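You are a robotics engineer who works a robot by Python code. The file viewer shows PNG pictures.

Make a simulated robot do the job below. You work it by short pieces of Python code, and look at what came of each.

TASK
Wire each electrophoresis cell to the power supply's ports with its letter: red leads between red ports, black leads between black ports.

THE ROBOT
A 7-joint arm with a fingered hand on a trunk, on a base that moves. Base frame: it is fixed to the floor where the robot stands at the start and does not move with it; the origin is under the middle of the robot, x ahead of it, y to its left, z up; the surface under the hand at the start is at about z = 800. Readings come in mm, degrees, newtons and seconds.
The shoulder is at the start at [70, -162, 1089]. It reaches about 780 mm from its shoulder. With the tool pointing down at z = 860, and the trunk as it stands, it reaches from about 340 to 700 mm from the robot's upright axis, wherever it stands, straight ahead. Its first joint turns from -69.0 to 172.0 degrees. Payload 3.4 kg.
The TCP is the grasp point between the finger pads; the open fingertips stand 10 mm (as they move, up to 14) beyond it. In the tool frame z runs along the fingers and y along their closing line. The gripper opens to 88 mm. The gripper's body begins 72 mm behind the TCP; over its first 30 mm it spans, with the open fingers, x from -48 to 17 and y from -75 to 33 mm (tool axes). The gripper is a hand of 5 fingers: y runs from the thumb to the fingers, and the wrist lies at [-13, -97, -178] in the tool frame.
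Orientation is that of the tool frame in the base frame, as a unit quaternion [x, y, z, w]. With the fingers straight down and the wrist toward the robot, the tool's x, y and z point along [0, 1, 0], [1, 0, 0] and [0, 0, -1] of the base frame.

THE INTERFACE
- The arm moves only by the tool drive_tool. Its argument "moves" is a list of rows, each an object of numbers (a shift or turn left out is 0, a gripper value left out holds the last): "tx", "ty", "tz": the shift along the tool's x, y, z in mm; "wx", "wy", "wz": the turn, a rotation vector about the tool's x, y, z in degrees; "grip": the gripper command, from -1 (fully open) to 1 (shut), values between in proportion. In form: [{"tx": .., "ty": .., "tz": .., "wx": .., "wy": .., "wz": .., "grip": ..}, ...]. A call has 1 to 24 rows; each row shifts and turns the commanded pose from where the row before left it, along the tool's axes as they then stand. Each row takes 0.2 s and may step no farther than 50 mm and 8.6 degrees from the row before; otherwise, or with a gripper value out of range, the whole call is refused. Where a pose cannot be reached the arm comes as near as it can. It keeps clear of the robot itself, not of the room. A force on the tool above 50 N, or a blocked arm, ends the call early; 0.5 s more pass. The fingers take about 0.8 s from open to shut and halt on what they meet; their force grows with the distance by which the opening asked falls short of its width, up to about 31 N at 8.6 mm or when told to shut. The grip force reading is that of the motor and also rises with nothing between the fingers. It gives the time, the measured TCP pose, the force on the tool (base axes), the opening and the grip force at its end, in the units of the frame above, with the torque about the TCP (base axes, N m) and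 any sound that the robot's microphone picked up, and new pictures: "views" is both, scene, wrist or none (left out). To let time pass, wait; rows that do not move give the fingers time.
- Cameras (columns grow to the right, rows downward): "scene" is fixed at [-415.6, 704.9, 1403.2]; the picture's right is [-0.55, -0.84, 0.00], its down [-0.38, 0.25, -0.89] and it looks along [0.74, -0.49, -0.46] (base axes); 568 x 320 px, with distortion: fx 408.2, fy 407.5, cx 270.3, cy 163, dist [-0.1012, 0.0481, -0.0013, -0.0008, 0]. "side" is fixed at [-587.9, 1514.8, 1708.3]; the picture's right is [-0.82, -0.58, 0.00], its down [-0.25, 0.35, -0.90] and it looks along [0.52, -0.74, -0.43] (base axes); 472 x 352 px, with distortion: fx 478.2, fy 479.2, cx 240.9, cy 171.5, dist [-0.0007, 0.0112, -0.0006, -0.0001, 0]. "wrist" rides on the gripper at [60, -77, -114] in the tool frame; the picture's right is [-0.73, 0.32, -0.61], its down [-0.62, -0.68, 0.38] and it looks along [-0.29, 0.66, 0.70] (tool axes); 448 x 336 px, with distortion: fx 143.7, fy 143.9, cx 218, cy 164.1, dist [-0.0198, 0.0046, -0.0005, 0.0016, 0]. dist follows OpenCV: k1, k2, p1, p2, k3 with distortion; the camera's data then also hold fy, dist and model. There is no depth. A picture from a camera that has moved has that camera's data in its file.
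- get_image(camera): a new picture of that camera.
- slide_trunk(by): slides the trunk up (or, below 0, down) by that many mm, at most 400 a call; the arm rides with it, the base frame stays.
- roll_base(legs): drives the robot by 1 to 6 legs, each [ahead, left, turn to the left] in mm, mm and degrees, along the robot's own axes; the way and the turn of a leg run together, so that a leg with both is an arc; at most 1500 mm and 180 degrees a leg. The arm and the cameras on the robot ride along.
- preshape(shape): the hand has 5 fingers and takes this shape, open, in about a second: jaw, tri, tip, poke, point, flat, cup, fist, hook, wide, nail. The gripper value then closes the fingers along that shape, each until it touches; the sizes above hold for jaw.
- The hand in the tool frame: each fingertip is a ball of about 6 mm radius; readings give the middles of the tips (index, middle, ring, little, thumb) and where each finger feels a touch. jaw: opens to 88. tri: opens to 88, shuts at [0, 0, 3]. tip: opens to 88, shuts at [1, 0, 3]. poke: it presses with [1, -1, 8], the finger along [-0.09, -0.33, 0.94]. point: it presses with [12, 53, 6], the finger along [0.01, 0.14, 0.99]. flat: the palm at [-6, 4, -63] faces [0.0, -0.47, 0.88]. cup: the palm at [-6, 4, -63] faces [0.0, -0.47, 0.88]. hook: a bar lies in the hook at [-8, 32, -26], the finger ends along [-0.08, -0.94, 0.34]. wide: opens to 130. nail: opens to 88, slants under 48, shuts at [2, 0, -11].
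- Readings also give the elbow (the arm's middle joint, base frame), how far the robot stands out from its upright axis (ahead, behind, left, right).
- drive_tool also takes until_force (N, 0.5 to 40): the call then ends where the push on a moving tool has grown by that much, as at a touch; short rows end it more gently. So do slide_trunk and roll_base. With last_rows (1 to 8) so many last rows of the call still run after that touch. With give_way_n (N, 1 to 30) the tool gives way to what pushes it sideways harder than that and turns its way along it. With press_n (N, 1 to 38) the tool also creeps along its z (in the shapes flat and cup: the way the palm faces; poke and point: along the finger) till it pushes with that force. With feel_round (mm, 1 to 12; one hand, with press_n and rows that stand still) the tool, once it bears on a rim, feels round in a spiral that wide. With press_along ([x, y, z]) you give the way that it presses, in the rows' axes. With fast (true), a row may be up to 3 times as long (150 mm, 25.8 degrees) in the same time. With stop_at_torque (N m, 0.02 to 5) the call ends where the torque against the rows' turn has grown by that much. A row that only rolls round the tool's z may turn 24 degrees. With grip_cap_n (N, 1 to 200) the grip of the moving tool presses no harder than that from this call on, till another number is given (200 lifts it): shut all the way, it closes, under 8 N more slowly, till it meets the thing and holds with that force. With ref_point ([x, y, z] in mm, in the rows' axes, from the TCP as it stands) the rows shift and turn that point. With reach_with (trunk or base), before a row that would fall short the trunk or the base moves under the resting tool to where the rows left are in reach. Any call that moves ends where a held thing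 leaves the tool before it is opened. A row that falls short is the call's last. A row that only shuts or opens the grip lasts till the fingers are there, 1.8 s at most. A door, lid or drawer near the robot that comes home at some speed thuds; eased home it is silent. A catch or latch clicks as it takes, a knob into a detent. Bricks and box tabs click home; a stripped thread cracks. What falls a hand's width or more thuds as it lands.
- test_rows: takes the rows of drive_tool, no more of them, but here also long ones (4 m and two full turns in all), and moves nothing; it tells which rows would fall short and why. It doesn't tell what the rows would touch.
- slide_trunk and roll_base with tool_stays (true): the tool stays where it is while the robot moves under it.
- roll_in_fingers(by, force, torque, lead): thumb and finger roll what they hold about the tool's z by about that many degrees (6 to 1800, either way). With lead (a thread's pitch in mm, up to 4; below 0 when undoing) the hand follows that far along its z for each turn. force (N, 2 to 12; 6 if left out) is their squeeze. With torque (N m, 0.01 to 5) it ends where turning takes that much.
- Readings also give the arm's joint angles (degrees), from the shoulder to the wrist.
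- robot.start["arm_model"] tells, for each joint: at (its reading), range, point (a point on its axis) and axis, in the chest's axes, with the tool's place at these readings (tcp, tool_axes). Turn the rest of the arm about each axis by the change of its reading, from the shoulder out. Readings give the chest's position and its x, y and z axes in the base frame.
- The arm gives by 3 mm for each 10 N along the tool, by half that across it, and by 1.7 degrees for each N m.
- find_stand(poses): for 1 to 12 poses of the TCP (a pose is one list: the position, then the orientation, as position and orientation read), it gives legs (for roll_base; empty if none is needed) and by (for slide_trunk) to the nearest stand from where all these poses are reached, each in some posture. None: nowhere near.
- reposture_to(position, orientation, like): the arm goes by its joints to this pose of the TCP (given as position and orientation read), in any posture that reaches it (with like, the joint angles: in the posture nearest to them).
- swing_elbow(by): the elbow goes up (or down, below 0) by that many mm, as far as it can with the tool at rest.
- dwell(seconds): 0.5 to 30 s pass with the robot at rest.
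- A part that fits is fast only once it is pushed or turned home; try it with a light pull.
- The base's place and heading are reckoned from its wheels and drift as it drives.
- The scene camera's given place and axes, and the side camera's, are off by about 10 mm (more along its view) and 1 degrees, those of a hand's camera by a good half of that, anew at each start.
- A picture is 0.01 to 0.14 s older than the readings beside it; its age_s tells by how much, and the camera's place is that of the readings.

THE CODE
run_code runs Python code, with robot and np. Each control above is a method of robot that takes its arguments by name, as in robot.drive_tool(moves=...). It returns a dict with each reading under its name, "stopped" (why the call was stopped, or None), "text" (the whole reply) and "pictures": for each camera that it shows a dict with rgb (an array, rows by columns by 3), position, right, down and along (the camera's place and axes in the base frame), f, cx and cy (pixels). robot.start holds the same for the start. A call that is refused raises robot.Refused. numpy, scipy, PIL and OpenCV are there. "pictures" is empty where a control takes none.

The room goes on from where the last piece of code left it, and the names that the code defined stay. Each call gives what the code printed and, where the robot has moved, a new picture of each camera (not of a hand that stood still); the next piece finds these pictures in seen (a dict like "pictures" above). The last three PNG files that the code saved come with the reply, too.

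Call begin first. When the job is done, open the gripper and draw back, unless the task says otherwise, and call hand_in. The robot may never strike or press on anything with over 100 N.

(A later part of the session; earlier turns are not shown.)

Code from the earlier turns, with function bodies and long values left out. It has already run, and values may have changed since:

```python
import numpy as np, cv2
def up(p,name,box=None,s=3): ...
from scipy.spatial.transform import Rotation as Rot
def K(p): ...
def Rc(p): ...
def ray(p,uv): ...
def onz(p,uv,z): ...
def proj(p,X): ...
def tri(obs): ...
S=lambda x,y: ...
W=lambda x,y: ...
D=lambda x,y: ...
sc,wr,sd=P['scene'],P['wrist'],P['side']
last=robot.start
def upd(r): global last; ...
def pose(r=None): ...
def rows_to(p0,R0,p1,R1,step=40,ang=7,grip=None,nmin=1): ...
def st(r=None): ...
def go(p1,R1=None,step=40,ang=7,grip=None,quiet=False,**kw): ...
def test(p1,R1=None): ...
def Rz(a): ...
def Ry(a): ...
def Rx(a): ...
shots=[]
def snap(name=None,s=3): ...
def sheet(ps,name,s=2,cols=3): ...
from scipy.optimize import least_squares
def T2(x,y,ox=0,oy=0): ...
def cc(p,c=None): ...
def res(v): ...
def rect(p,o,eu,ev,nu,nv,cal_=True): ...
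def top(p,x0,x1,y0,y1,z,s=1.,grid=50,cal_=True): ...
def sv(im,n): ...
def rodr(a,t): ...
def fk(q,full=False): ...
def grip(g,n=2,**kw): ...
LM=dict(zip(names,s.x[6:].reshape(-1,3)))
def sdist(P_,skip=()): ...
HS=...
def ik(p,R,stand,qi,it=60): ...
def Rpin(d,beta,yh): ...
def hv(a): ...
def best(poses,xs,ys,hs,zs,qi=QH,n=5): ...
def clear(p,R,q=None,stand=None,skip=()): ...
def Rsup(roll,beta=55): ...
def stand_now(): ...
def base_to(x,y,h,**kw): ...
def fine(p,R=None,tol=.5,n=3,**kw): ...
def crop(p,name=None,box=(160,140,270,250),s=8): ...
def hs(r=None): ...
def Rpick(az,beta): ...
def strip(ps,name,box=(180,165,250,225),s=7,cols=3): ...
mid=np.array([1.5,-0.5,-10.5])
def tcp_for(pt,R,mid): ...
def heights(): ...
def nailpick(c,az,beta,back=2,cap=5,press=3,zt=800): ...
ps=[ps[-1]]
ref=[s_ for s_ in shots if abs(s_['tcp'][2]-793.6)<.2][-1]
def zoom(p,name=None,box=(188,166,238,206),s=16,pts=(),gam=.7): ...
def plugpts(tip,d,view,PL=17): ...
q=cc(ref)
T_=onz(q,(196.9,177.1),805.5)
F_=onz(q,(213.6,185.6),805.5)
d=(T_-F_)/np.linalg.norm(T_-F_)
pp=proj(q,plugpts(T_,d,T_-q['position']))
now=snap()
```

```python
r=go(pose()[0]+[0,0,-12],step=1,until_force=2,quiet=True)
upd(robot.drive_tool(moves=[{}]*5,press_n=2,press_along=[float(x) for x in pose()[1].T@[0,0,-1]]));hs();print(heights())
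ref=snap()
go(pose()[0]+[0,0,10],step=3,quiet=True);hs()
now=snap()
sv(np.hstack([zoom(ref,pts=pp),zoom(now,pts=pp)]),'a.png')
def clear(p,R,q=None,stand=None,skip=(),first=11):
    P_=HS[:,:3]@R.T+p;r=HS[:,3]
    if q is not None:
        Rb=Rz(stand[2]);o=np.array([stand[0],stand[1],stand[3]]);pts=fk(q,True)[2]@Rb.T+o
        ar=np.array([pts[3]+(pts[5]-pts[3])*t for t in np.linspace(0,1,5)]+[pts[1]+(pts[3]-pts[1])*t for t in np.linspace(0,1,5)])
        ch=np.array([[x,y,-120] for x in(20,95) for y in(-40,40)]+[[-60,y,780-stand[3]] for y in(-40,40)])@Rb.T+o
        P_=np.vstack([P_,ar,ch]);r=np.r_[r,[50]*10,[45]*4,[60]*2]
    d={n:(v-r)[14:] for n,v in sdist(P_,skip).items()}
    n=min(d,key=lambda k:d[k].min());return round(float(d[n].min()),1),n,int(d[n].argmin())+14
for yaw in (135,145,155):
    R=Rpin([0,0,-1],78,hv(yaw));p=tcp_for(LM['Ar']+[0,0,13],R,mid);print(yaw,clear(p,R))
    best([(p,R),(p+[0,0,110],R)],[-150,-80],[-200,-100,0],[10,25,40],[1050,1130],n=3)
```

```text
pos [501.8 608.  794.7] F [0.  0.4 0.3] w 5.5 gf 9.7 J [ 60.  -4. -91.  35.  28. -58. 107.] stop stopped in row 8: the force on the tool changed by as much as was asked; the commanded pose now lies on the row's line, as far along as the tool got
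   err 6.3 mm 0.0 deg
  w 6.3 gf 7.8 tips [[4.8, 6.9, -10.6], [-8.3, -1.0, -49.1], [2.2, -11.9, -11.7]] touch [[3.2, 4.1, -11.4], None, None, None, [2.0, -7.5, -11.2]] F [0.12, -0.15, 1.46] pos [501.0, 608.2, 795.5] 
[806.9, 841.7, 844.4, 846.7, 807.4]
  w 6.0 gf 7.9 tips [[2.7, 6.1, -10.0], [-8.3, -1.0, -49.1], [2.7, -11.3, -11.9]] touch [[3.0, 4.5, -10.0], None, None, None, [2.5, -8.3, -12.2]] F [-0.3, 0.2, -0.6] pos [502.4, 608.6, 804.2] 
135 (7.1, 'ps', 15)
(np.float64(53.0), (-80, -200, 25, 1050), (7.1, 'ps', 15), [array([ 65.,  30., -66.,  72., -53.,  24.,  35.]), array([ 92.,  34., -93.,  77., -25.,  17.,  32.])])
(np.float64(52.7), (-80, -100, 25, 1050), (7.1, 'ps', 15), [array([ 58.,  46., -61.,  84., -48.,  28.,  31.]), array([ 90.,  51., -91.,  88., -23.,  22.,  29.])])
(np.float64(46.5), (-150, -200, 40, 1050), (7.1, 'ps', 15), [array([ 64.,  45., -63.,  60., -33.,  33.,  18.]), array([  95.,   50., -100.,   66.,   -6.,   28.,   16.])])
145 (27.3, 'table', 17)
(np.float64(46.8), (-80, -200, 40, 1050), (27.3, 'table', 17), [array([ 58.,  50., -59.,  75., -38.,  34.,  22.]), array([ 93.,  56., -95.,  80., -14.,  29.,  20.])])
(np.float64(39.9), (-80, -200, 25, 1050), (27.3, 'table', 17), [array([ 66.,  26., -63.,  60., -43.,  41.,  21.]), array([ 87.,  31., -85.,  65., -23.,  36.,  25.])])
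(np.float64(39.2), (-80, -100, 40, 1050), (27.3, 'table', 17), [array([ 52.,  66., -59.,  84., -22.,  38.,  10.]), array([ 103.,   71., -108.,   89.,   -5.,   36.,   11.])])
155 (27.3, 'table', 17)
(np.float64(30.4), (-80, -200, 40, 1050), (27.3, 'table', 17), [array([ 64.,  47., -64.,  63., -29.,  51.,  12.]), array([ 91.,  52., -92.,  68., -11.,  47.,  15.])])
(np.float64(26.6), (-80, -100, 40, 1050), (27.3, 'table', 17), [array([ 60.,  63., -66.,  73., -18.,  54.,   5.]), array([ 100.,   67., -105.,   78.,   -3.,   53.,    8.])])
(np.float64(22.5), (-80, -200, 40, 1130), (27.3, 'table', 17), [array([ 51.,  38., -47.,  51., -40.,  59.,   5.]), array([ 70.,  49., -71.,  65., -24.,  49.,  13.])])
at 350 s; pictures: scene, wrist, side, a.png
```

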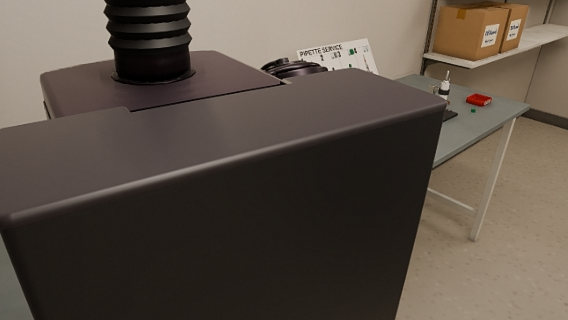

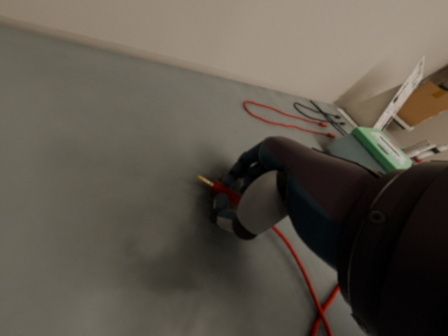

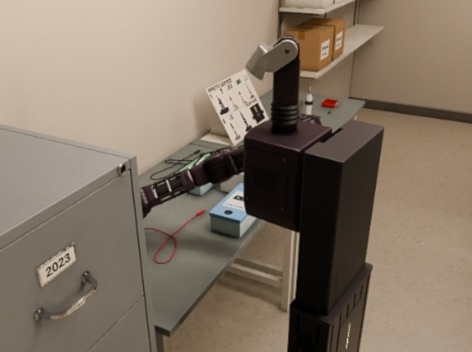

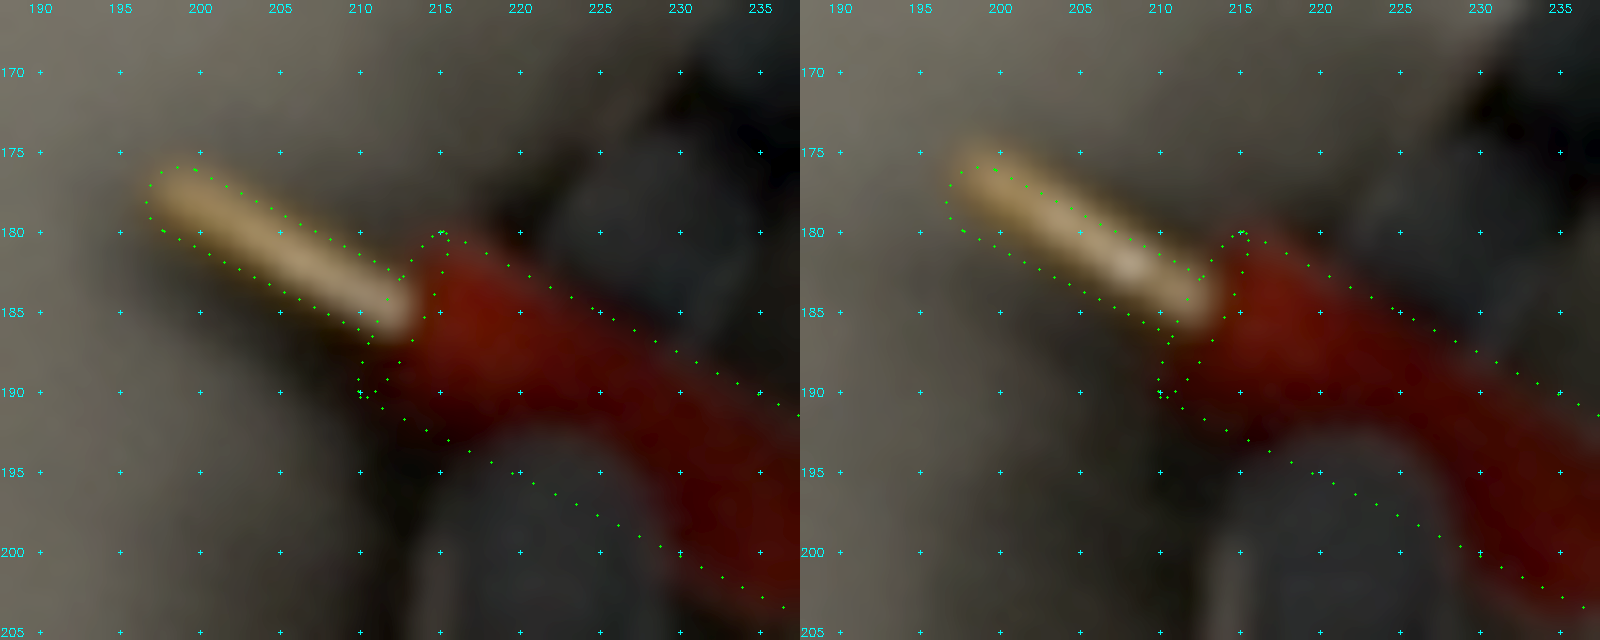

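```python
def held():
    return last.get('touch') is not None and last['width']>3.5
def chk(p1,R1,n=8):
    p0,R0_=pose();q=np.array(last['joint angles']);s_=stand_now();rv=Rot.from_matrix(R0_.T@R1).as_rotvec();w=(999,);mm=99;em=0
    for t in np.linspace(0,1,n+1)[1:]:
        p=p0+(np.array(p1)-p0)*t;R=R0_@Rot.from_rotvec(rv*t).as_matrix();q,e,m=ik(p,R,s_,q,12);w=min(w,clear(p,R,q,s_));mm=min(mm,m);em=max(em,e)
    return w,round(mm),round(em,1)
def sgo(p1,R1=None,step=20,ang=4,minclear=10,**kw):
    if R1 is None:R1=pose()[1]
    t=test(p1,R1);c=chk(p1,R1)
    if not t.startswith('every') or c[0][0]<minclear:
        print('NOT MOVED',t[:300],c);raise RuntimeError('check')
    r=go(p1,R1,step=step,ang=ang,quiet=True,**kw)
    print('at',pose()[0],'J',np.array(last['joint angles']).round(0),'clear',c,'w',last['width'],'gf',last['gripper_force'])
    if r['stopped']: raise RuntimeError(r['stopped'])
    return r
sgo([490,600,900],Rpick(60,78),step=12)
sgo([470,500,960],Rpick(120,78))
a=snap()
base_to(-130,330,0);hs()
b=snap('b.png')
sv(np.hstack([zoom(a,pts=pp),zoom(b,pts=pp)]),'a.png')
```

```text
at [489.5 597.7 900.1] J [ 69.  12. -88.  70.  33. -72. 102.] clear ((81.8, 'table', 14), 13, np.float64(0.0)) w 4.9 gf 7.8
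at [470.7 500.1 959.5] J [ 77.  38. -88.  76.  88. -44.   9.] clear ((173.6, 'table', 14), 14, np.float64(0.0)) w 5.0 gf 8.0
base [-128.3, 330.4, -0.0] None
  w 5.4 gf 8.3 tips [[2.7, 6.1, -10.0], [-8.3, -1.0, -49.1], [2.0, -12.1, -11.4]] touch [[3.0, 3.9, -10.1], None, None, None, [1.3, -8.0, -10.3]] F [-0.2, 0.9, -0.1] pos [475.0, 236.0, 959.4]
at 359 s; pictures: scene, wrist, side, b.png, a.png
```

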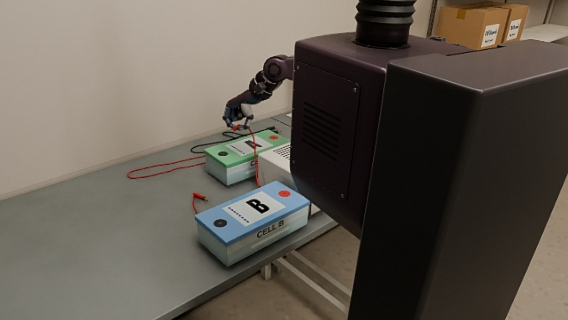

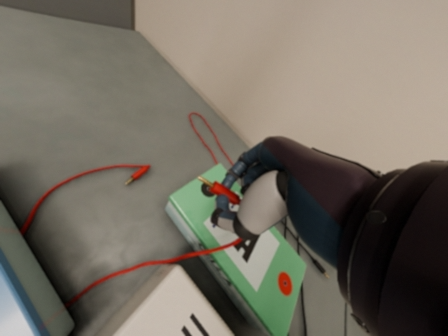

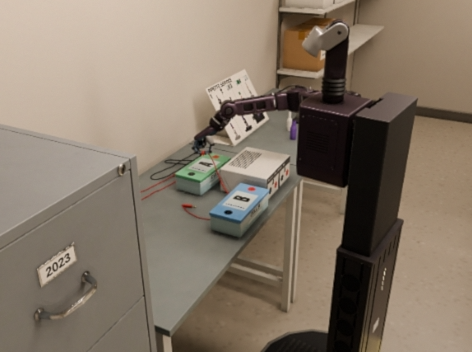

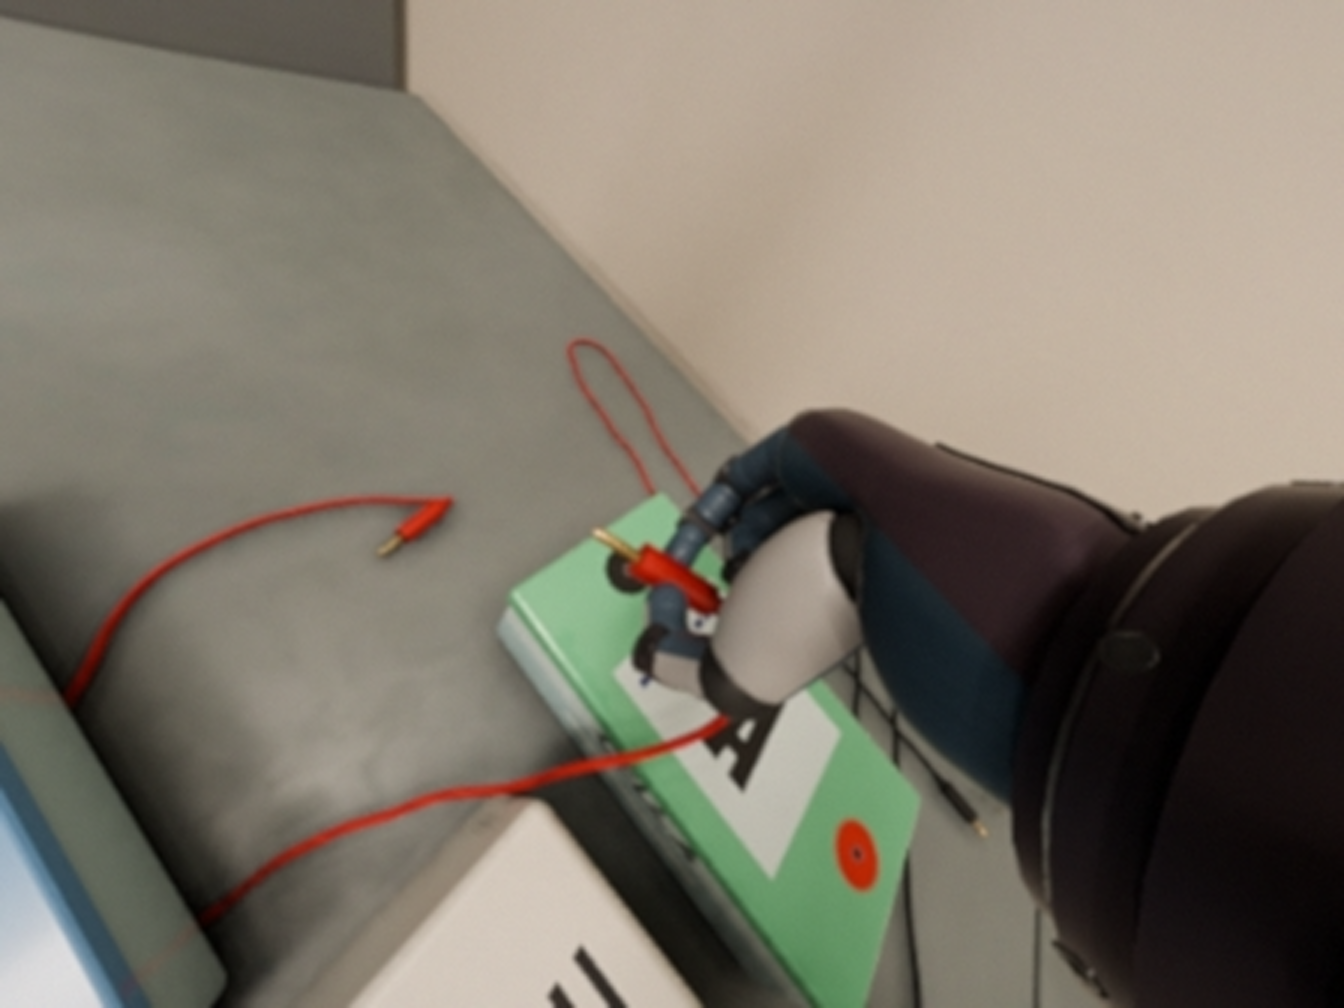

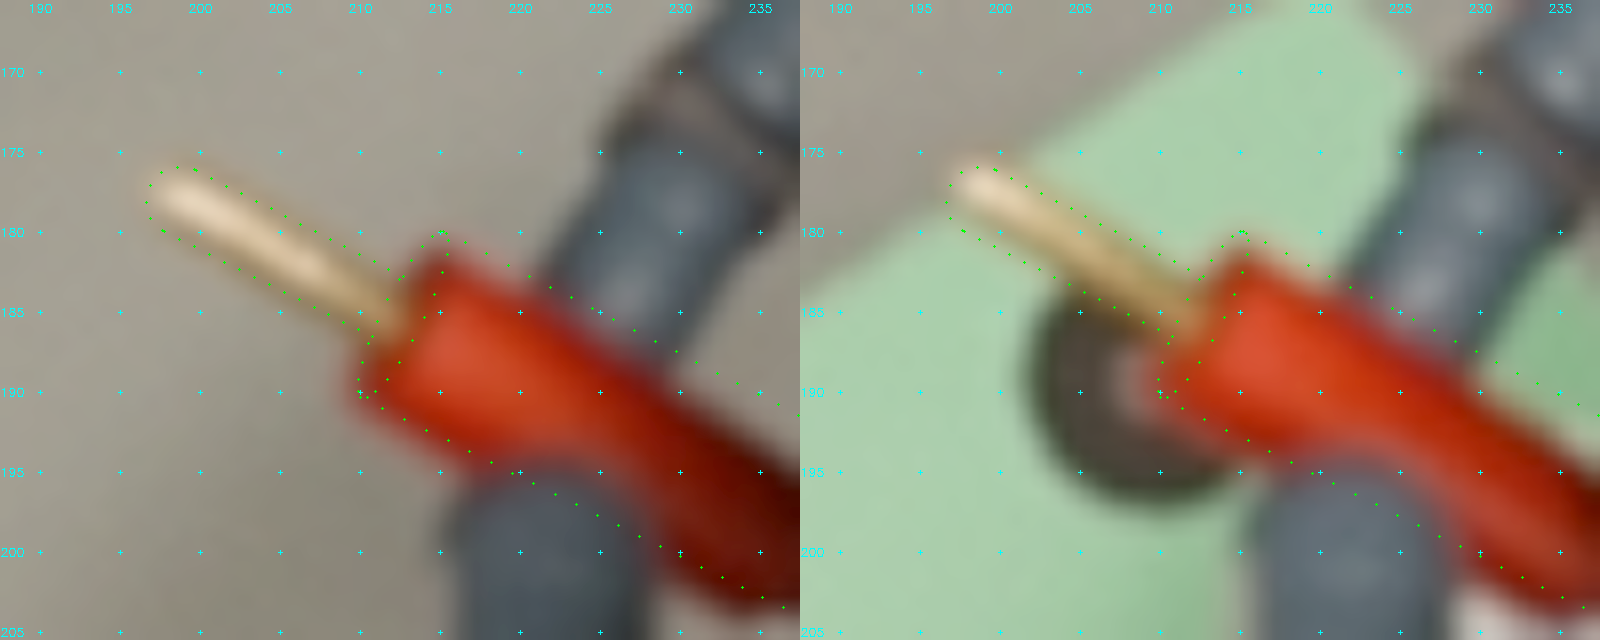

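```python
def base_arc(x,y,h,**kw):
    b=last['robot x, y, heading'];th=np.radians(h-b[2]);d=Rz(b[2]+(h-b[2])/2).T@np.array([x-b[0],y-b[1],0])
    if abs(th)>1e-3: d=d*(th/2)/np.sin(th/2)
    r=upd(robot.roll_base(legs=[[float(d[0]),float(d[1]),float(h-b[2])]],**kw));print('base',r['robot x, y, heading'],r['stopped'],'tcp',r['position'],'w',r['width'])
    if r['stopped']: raise RuntimeError(r['stopped'])
sgo([500,236,1000],Rpick(130,78))
base_arc(-110,170,0)
base_arc(-100,-120,25,tool_stays=True);st()
b=snap('b.png')
```

```text
pos [ 501.2  232.5 1000. ] F [ 0.1  0.  -0.1] w 5.5 gf 8.0 J [ 79.  32. -81.  62. 100. -54. -13.] stop None
   err 3.7 mm 0.4 deg
at [ 501.2  232.5 1000. ] J [ 79.  32. -81.  62. 100. -54. -13.] clear ((135.8, 'ps', 14), 28, np.float64(0.0)) w 5.5 gf 8.0
base [-110.4, 174.4, 0.0] None tcp [519.0, 72.0, 998.7] w 5.5
base [-98.8, -121.5, 25.1] None tcp [517.2, 72.6, 999.2] w 5.5
pos [517.2  72.6 999.2] F [ 0.1 -0.2  0.8] w 5.5 gf 8.5 J [ 82.  32. -89.  73.  76. -47.  34.] stop None
at 370 s; pictures: scene, wrist, side, b.png
```

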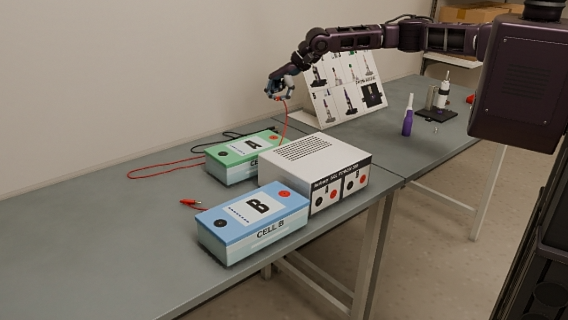

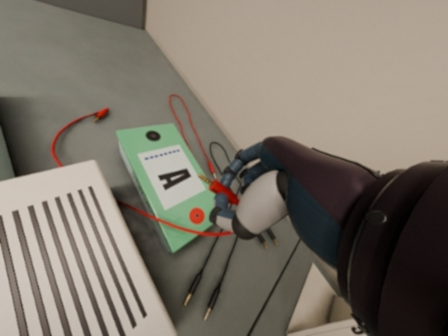

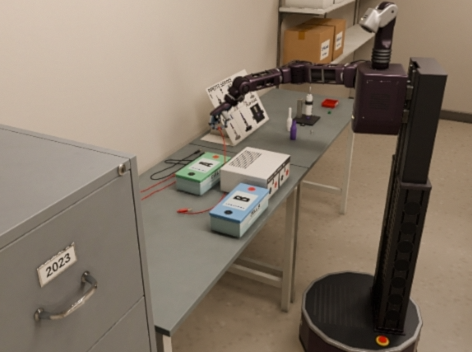

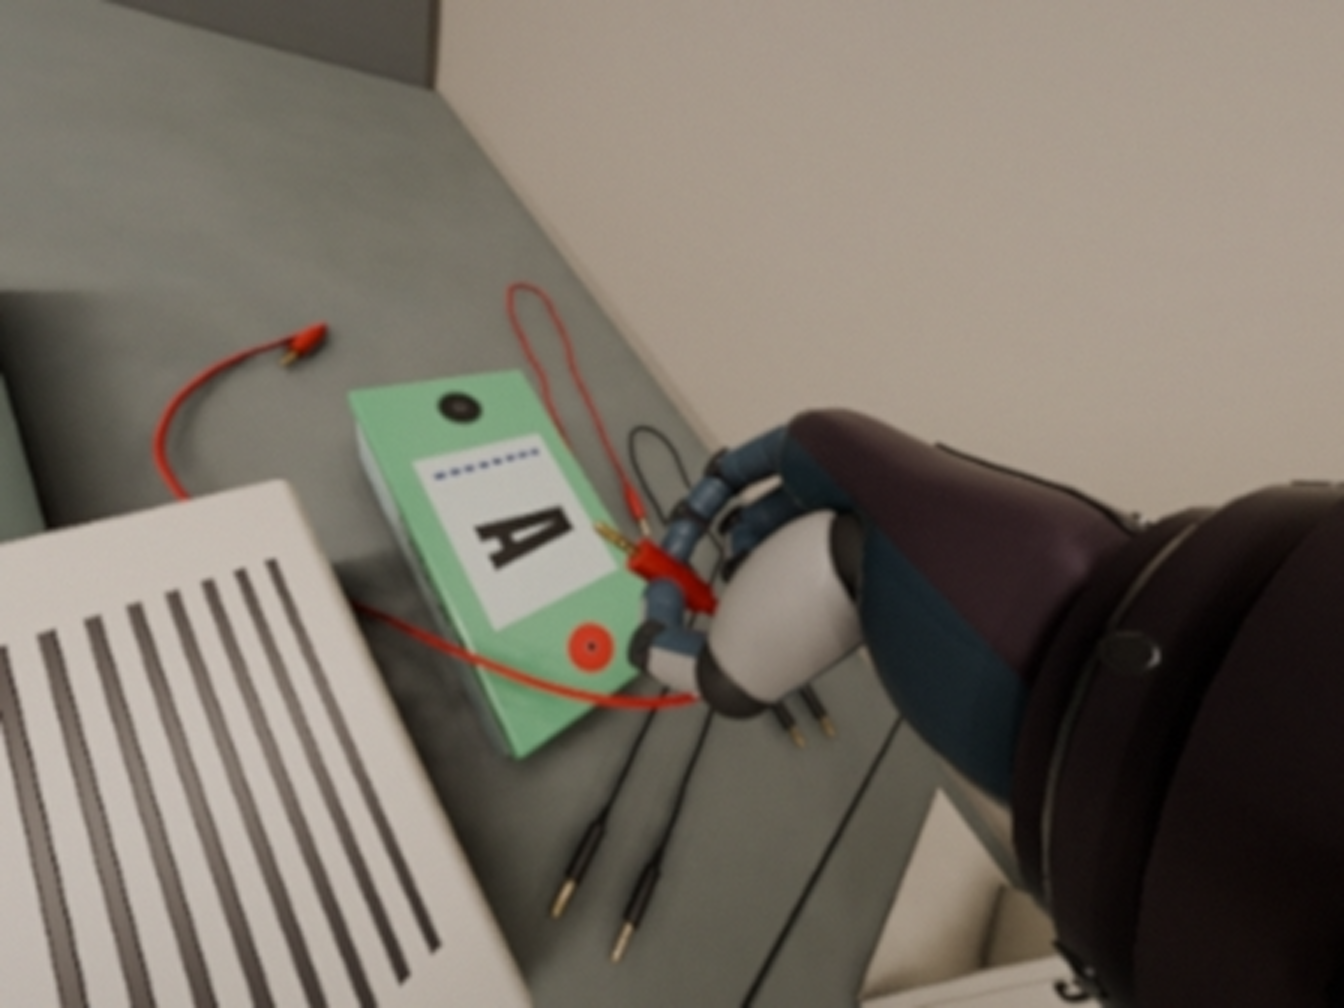

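```python
from scipy.ndimage import map_coordinates,gaussian_filter
def findport(p,X,n,col,rad=14.,search=18,dbg=None):
    n=np.array(n,float);eu=np.cross([0,0,1.],n) if abs(n[2])<.5 else np.array([0,-1.,0]);eu/=np.linalg.norm(eu);ev=np.cross(eu,n)
    s=4;H=int(rad+search+4);o=np.array(X,float)-H*eu-H*ev
    im=rect(p,o,eu/s,ev/s,2*H*s+1,2*H*s+1).astype(np.float32)
    f=(im[...,0]-im[...,1]) if col=='r' else -im.mean(2)
    N=int((rad+4)*s);yy,xx=np.mgrid[-N:N+1,-N:N+1];rr=np.hypot(xx,yy)/s
    Tm=((rr<rad)&(rr>4))/((rr<rad)&(rr>4)).sum()-((rr>=rad)&(rr<rad+4))/((rr>=rad)&(rr<rad+4)).sum()
    m=cv2.matchTemplate(f,Tm.astype(np.float32),cv2.TM_CCORR);cy,cx=np.unravel_index(m.argmax(),m.shape);c=np.array([cx+N,cy+N],float)
    th=np.linspace(0,2*np.pi,90,endpoint=False);rs=np.arange(rad-4.5,rad+4.5,.125)*s;r0=rad*s
    for it in range(3):
        E=[]
        for t in th:
            pr=map_coordinates(f,[c[1]+rs*np.sin(t),c[0]+rs*np.cos(t)],order=1,mode='nearest')
            hi,lo=pr[:10].mean(),pr[-10:].mean()
            if hi-lo<0.4*m.max():continue
            k=np.clip((pr-lo)/(hi-lo),0,1).sum();r_=rs[0]+(k-.5)*(rs[1]-rs[0]);E.append([c[0]+r_*np.cos(t),c[1]+r_*np.sin(t)])
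        E=np.array(E)
        ft=least_squares(lambda v:np.hypot(E[:,0]-v[0],E[:,1]-v[1])-v[2],[*c,r0],loss='cauchy',f_scale=1.5);c=ft.x[:2];r0=ft.x[2]
    Xc=o+c[0]/s*eu+c[1]/s*ev
    if dbg is not None:
        d=im.astype(np.uint8).copy();cv2.circle(d,(int(c[0]*8),int(c[1]*8)),int(r0*8),(0,255,0),1,shift=3);cv2.drawMarker(d,(int(round(c[0])),int(round(c[1]))),(0,255,255),cv2.MARKER_CROSS,5);dbg.append(d)
    return Xc,proj(cc(p),Xc)[0],r0/s,len(E),np.median(np.abs(ft.fun))/s
def portfix(ps,X,n,col,name='a.png',rad=14.):
    dbg=[];obs=[]
    for p in ps:
        Xc,uv,r_,ne,me=findport(p,X,n,col,rad,dbg=dbg);print('  on plane',Xc,'r %.1f n %d res %.2f'%(r_,ne,me));obs.append((cc(p),uv))
    Xt,e=tri(obs) if len(ps)>1 else (Xc,0);print('  triangulated',Xt,e)
    if name: sv(np.hstack(dbg),name)
    return Xt
UP=np.array([0,0,1.])
views=[shots[-1]]
Rins=Rpin([0,0,-1],78,hv(142))
upd(robot.slide_trunk(by=-100,tool_stays=True))
pA=LM['Ar']
sgo(tcp_for(pA+[0,0,170],Rins,mid),Rins);views.append(snap())
sgo(tcp_for(pA+[0,0,125],Rins,mid),Rins);views.append(snap('b.png'))
X=portfix(views,pA,UP,'r');hs()
```

```text
at [ 541.5   80.8 1046.4] J [  66.   37.  -52.   71.  126.  -46. -142.] clear ((92.8, 'ps', 17), 29, np.float64(0.0)) w 5.7 gf 8.3
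at [539.3  83.3 999.4] J [  61.   35.  -50.   69.  126.  -46. -149.] clear ((81.0, 'ps', 17), 25, np.float64(0.0)) w 5.7 gf 7.7
  on plane [537.1  72.2 876.8] r 14.0 n 90 res 0.06
  on plane [537.8  73.5 876.8] r 14.2 n 90 res 0.07
  on plane [536.4  73.1 876.8] r 14.1 n 90 res 0.07
  triangulated [537.   72.2 877.6] [0.2 0.8 0.6]
  w 5.7 gf 7.7 tips [[4.6, 6.8, -10.4], [-8.3, -1.0, -49.1], [4.6, -11.5, -11.3]] touch [[5.8, 4.8, -9.1], None, None, None, [5.1, -7.6, -10.4]] F [-0.5, 0.3, 0.1] pos [539.3, 83.3, 999.4]
at 381 s; pictures: scene, wrist, side, b.png, a.png
```

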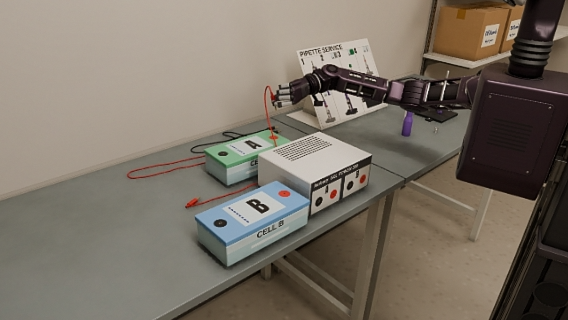

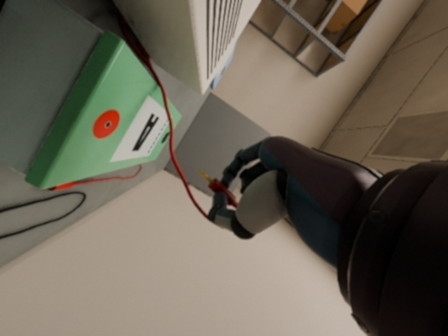

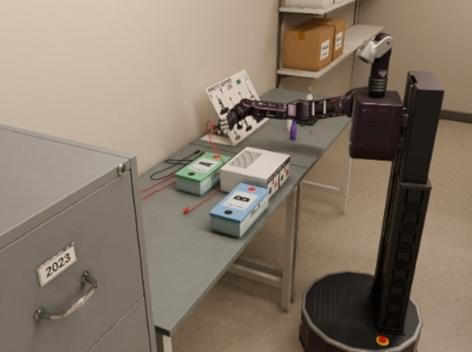

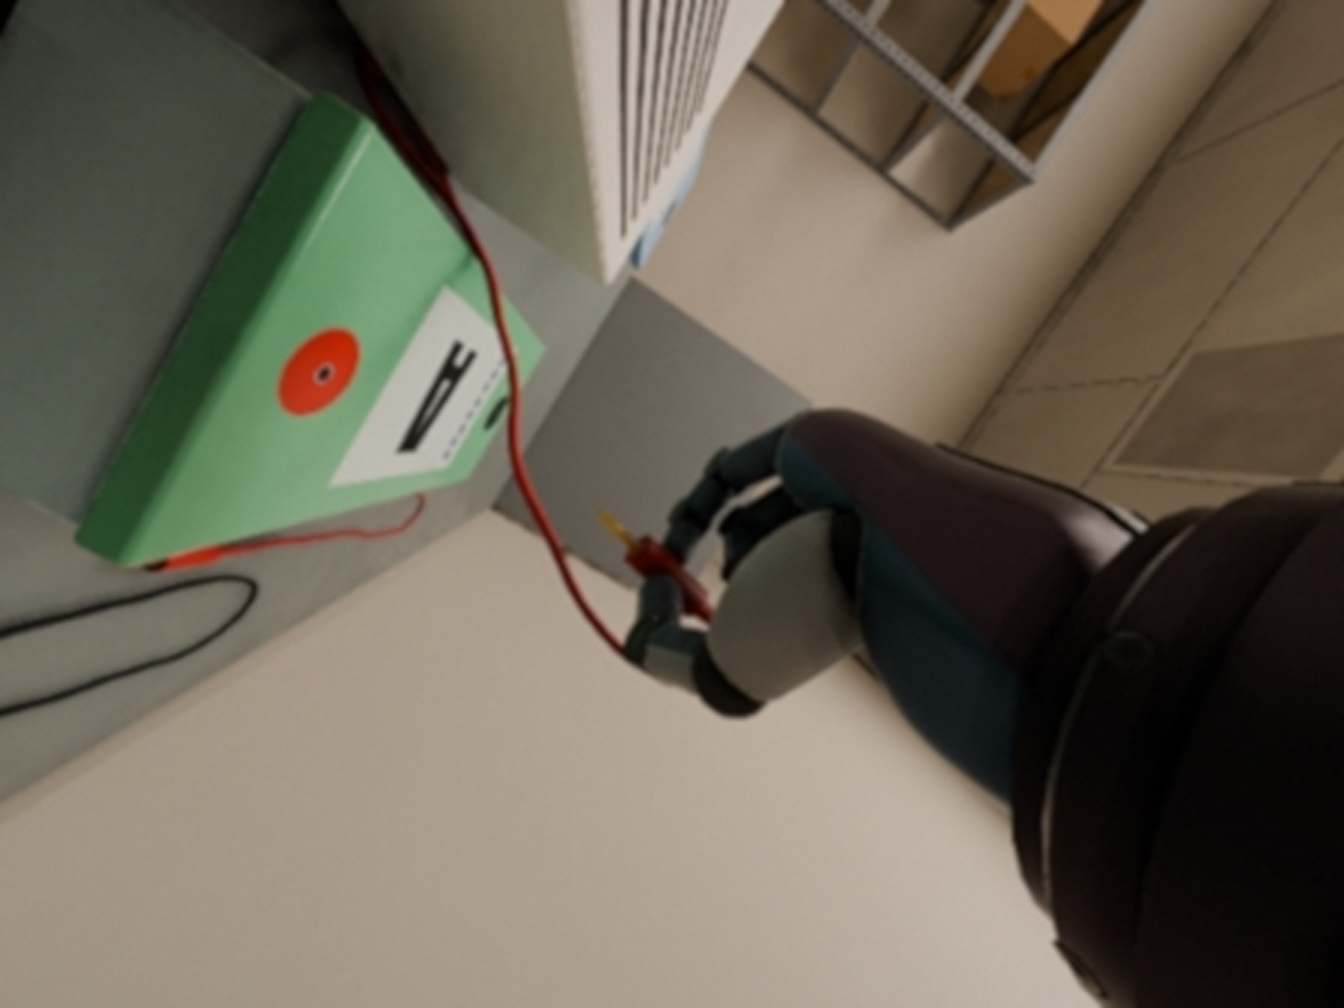

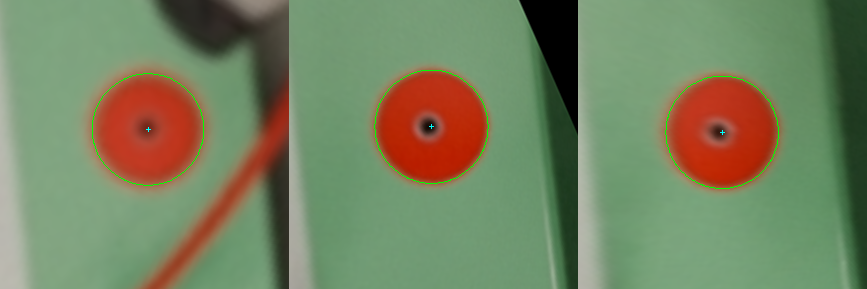

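```python
XA=np.array([537.,72.6,877.])
sgo(tcp_for(XA+[0,0,75],Rins,mid),Rins,step=10)
w=snap()
def ext(cam='scene',n=4):
    ps=[robot.get_image(camera=cam)['pictures'][cam] for i in range(n)]
    p=dict(ps[0]);p['rgb']=np.mean([x['rgb'] for x in ps],0).round().astype(np.uint8);return p
def zext(p,X,hw=20,hh=20,s=16,pts=(),gam=.8):
    uv=proj(p,X)[0].round().astype(int);return zoom(p,None,(uv[0]-hw,uv[1]-hh,uv[0]+hw,uv[1]+hh),s,pts,gam)
e=ext();e2=ext('side')
sv(np.hstack([zoom(w,box=(193,163,243,213),s=14),zext(e,XA+[0,0,45],20,25,14),zext(e2,XA+[0,0,45],15,25,14)]),'a.png');hs()
```

```text
at [542.8  79.8 953.3] J [  56.   33.  -49.   64.  129.  -48. -157.] clear ((63.0, 'ps', 15), 17, np.float64(0.0)) w 5.8 gf 8.2
  w 5.8 gf 8.2 tips [[4.4, 6.7, -10.1], [-8.3, -1.0, -49.1], [4.8, -11.4, -12.5]] touch [[3.1, 4.0, -10.0], None, None, None, [4.2, -7.8, -11.3]] F [-0.2, 0.7, -0.1] pos [542.8, 79.8, 953.3]
at 382 s; pictures: scene, wrist, side, a.png
```

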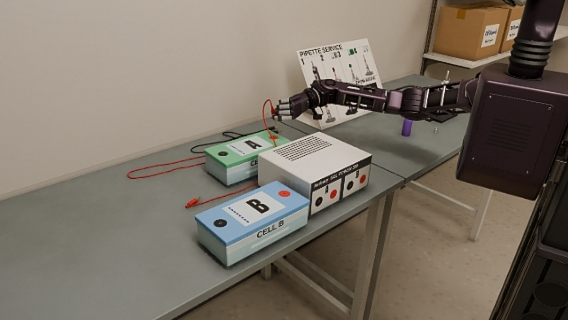

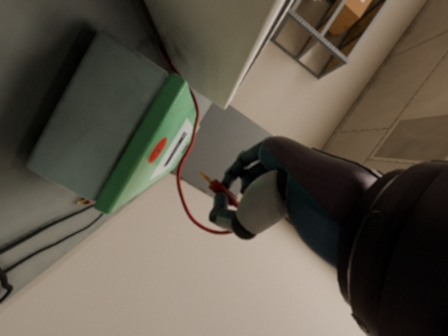

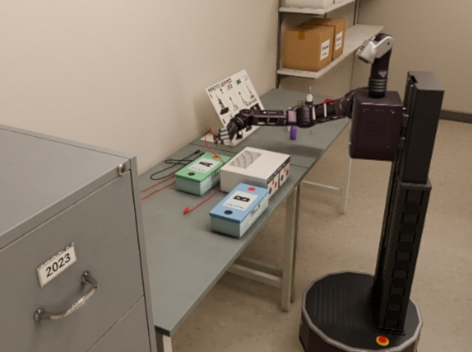

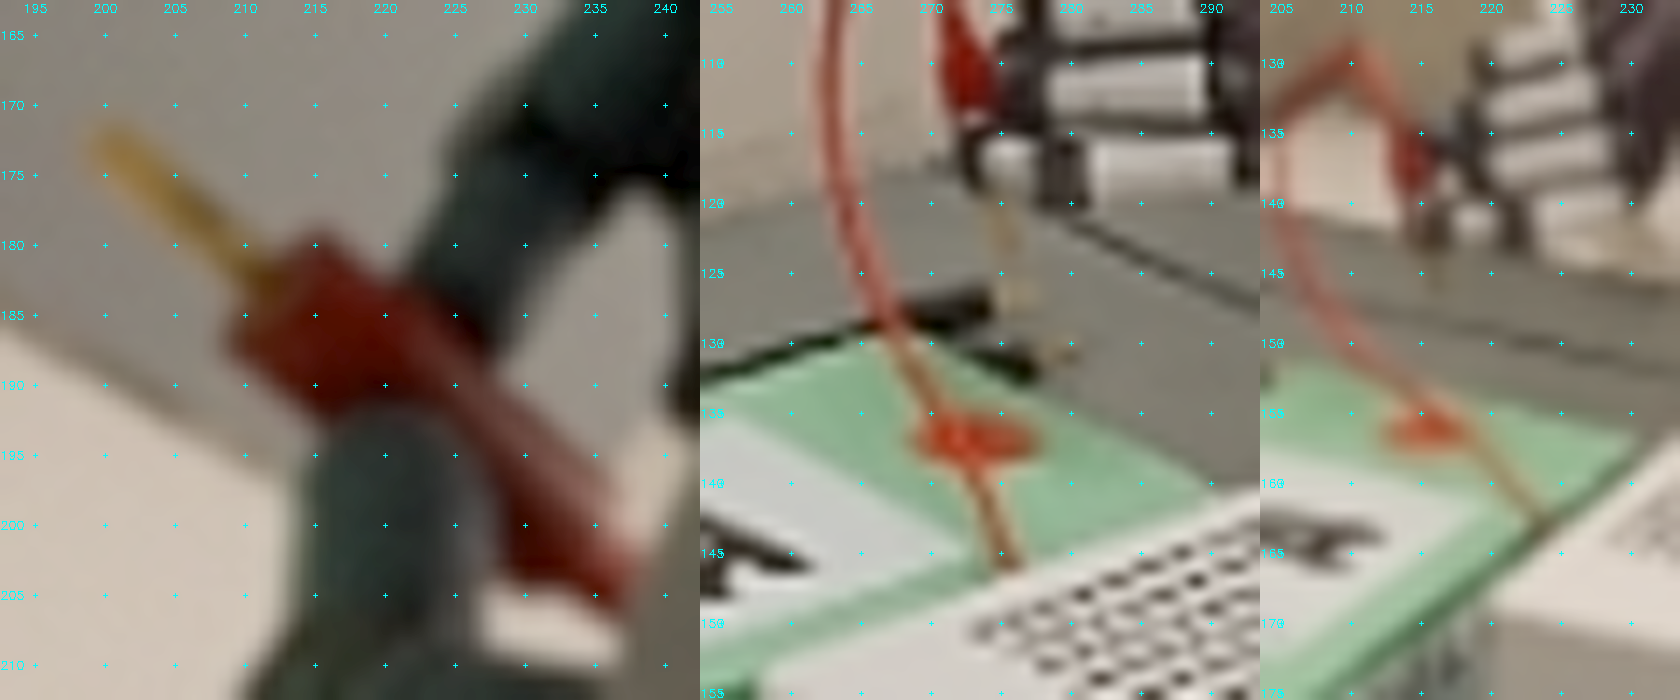

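```python
# calibrate scene and side cameras against the wrist survey
def fitcam(p,obs):
    X=np.array([LM[n] for n in obs]);uv=np.array(list(obs.values()))
    s=least_squares(lambda v:np.r_[(proj(cc(p,v),X)-uv).ravel()/.4,v[:3]/12,v[3:]/1.2],np.zeros(6),loss='soft_l1');print(s.x,np.abs(s.fun[:-6]*.4).max());return s.x
calS=fitcam(sc,{k:S(*v) for k,v in dict(Ar=(693,189),Ab=(490,255),Br=(737,414),Bb=(480,532),S2=(877,167),S4=(843,374),S1=(634,258),M1=(490,470),M2=(648,405),M3=(743,465),M4=(583,546)).items()})
calD=fitcam(sd,{k:D(*v) for k,v in dict(Ar=(383,347),Ab=(286,415),Br=(526,476),Bb=(432,569),S2=(510,309),S4=(586,435),S1=(402,396)).items()})
def inhand(p,uvt,uvf,beta,m):
    q=cc(p);o,r1=ray(q,uvt);_,r2=ray(q,uvf);R=p['R'];o=R.T@(o-p['tcp']);r1=R.T@r1;r2=R.T@r2
    n=np.cross(r1,r2);n/=np.linalg.norm(n);b=np.radians(beta);d=np.array([np.sin(b),0,np.cos(b)]);d[1]=-(n@d)/n[1];d/=np.linalg.norm(d)
    m=np.array(m,float);off=(m-o)@n;m2=m-off*n
    def hit(r): 
        s_=np.linalg.lstsq(np.array([r,-d]).T,m2-o,rcond=None)[0];return m2+d*s_[1],s_[1]
    T_,sT=hit(r1);F_,sF=hit(r2)
    return T_,d,dict(yaw=round(float(np.degrees(np.arcsin(d[1]))),1),pin=round(float(sT-sF),1),front=round(float(sF),1),off=round(float(off),1))
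ims=[]
shift=LM['Ar']-XA
for be in (80,86,92,98):
    T_,d,inf=inhand(w,(199.6,171.8),(212.3,184.0),be,(3.8,-1.7,-10.5));print(be,T_,inf)
    Tw=w['R']@T_+w['tcp']+shift;dw=w['R']@d
    q=cc(e,calS);ims.append(zext(q,XA+[0,0,65],10,18,20,proj(q,[Tw-dw*s_ for s_ in (0,6,12,18,36,42,48,57)]+[LM['Ar']])))
sv(np.hstack(ims),'a.png')
```

```text
[-2.6  5.4 -7.8  0.9 -0.3  1.2] 0.9990692128053809
[  1.9  10.1 -12.2   0.3  -0.5   0. ] 0.3149632351733658
80 [33.3  3.6 -3.7] {'yaw': 14.0, 'pin': 17.2, 'front': 13.4, 'off': -2.7}
86 [34.2  1.3 -6.8] {'yaw': 9.8, 'pin': 17.0, 'front': 13.6, 'off': -2.7}
92 [35.1 -1.  -9.9] {'yaw': 5.3, 'pin': 17.1, 'front': 14.1, 'off': -2.7}
98 [ 36.1  -3.5 -13.4] {'yaw': 0.6, 'pin': 17.5, 'front': 14.9, 'off': -2.7}
at 382 s; pictures: a.png
```

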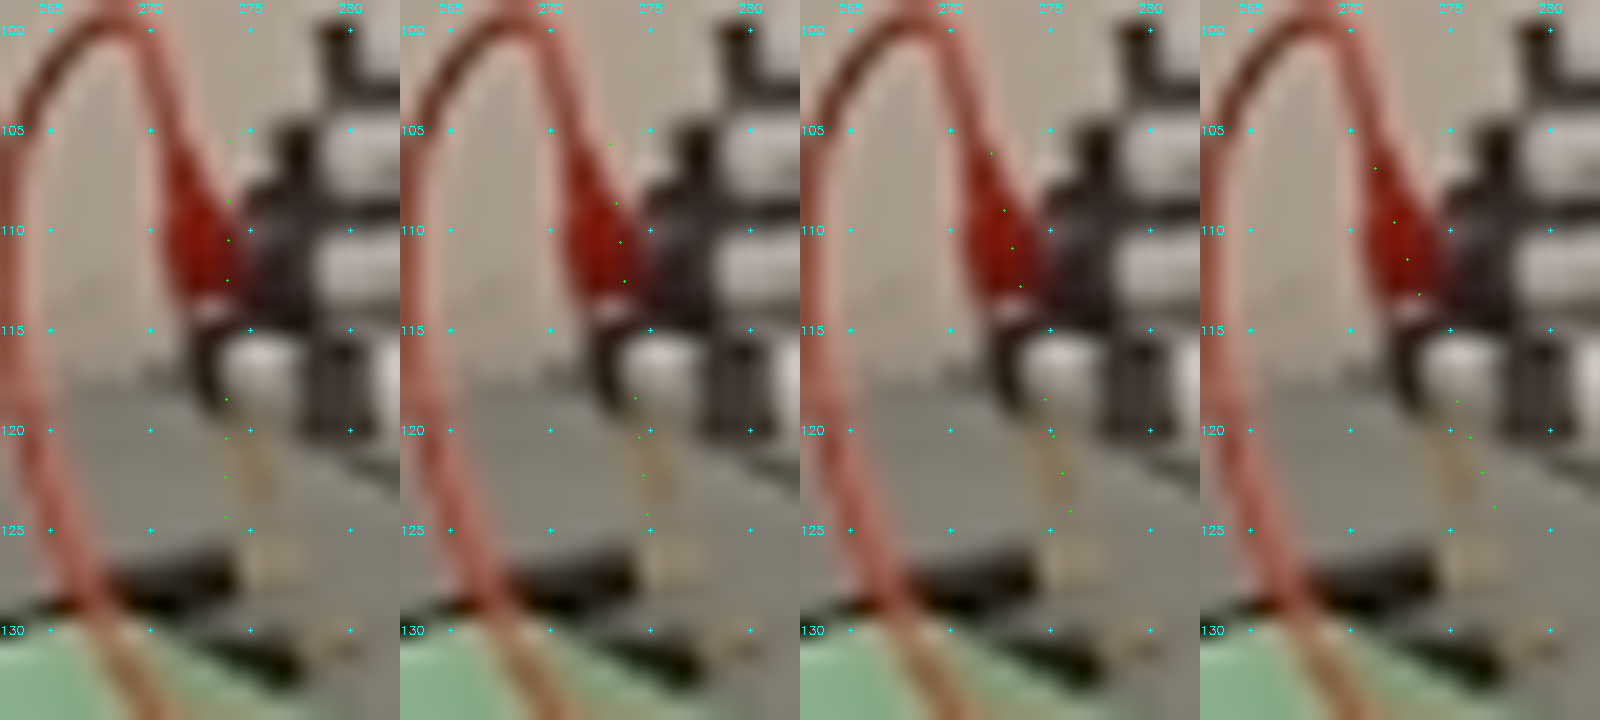

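```python
Tt=np.array([35.,-0.8,-9.7]);dt=np.array([.996,.08,-.05])
def Ralign(dt,d,yh):
    dt=np.array(dt,float)/np.linalg.norm(dt);d=np.array(d,float)/np.linalg.norm(d)
    y1=np.array([0,1.,0]);y1=y1-dt*(y1@dt);y1/=np.linalg.norm(y1);y2=np.array(yh,float);y2=y2-d*(y2@d);y2/=np.linalg.norm(y2)
    return np.array([d,y2,np.cross(d,y2)]).T@np.array([dt,y1,np.cross(dt,y1)])
Rins=Ralign([np.sin(np.radians(82)),.05,np.cos(np.radians(82))],[0,0,-1],hv(145))
print(chk(XA+[0,0,-19]-Rins@Tt,Rins))
sgo(XA+[0,0,25]-Rins@Tt,Rins,step=8);v1=snap()
sgo(XA+[0,0,5]-Rins@Tt,Rins,step=5);w=snap('b.png')
print('tip',w['R']@Tt+w['tcp'],proj(cc(w),[w['R']@Tt+w['tcp'],XA]))
e=ext()
sv(np.hstack([zoom(w,box=(178,155,238,205),s=14,pts=proj(cc(w),[w['R']@Tt+w['tcp'],XA])),zext(cc(e,calS),LM['Ar']+[0,0,25],20,25,14)]),'a.png');hs()
```

```text
((24.4, 'table', 17), 0, np.float64(1.9))
at [542.3  85.3 935.4] J [  55.   30.  -46.   57.  130.  -53. -169.] clear ((49.1, 'ps', 15), 7, np.float64(0.0)) w 5.8 gf 8.3
at [544.   85.5 914.8] J [  54.   28.  -45.   53.  130.  -55. -172.] clear ((36.9, 'ps', 15), 4, np.float64(0.0)) w 5.8 gf 7.7
tip [537.7  72.2 881.6] [[202.1 170.8]
 [198.5 167.3]]
  w 5.8 gf 7.7 tips [[4.4, 6.7, -10.1], [-8.3, -1.0, -49.1], [4.8, -11.4, -12.5]] touch [[3.4, 4.4, -10.5], None, None, None, [3.5, -7.9, -11.3]] F [-0.2, -0.1, -0.2] pos [544.0, 85.5, 914.8]
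at 385 s; pictures: scene, wrist, side, b.png, a.png
```

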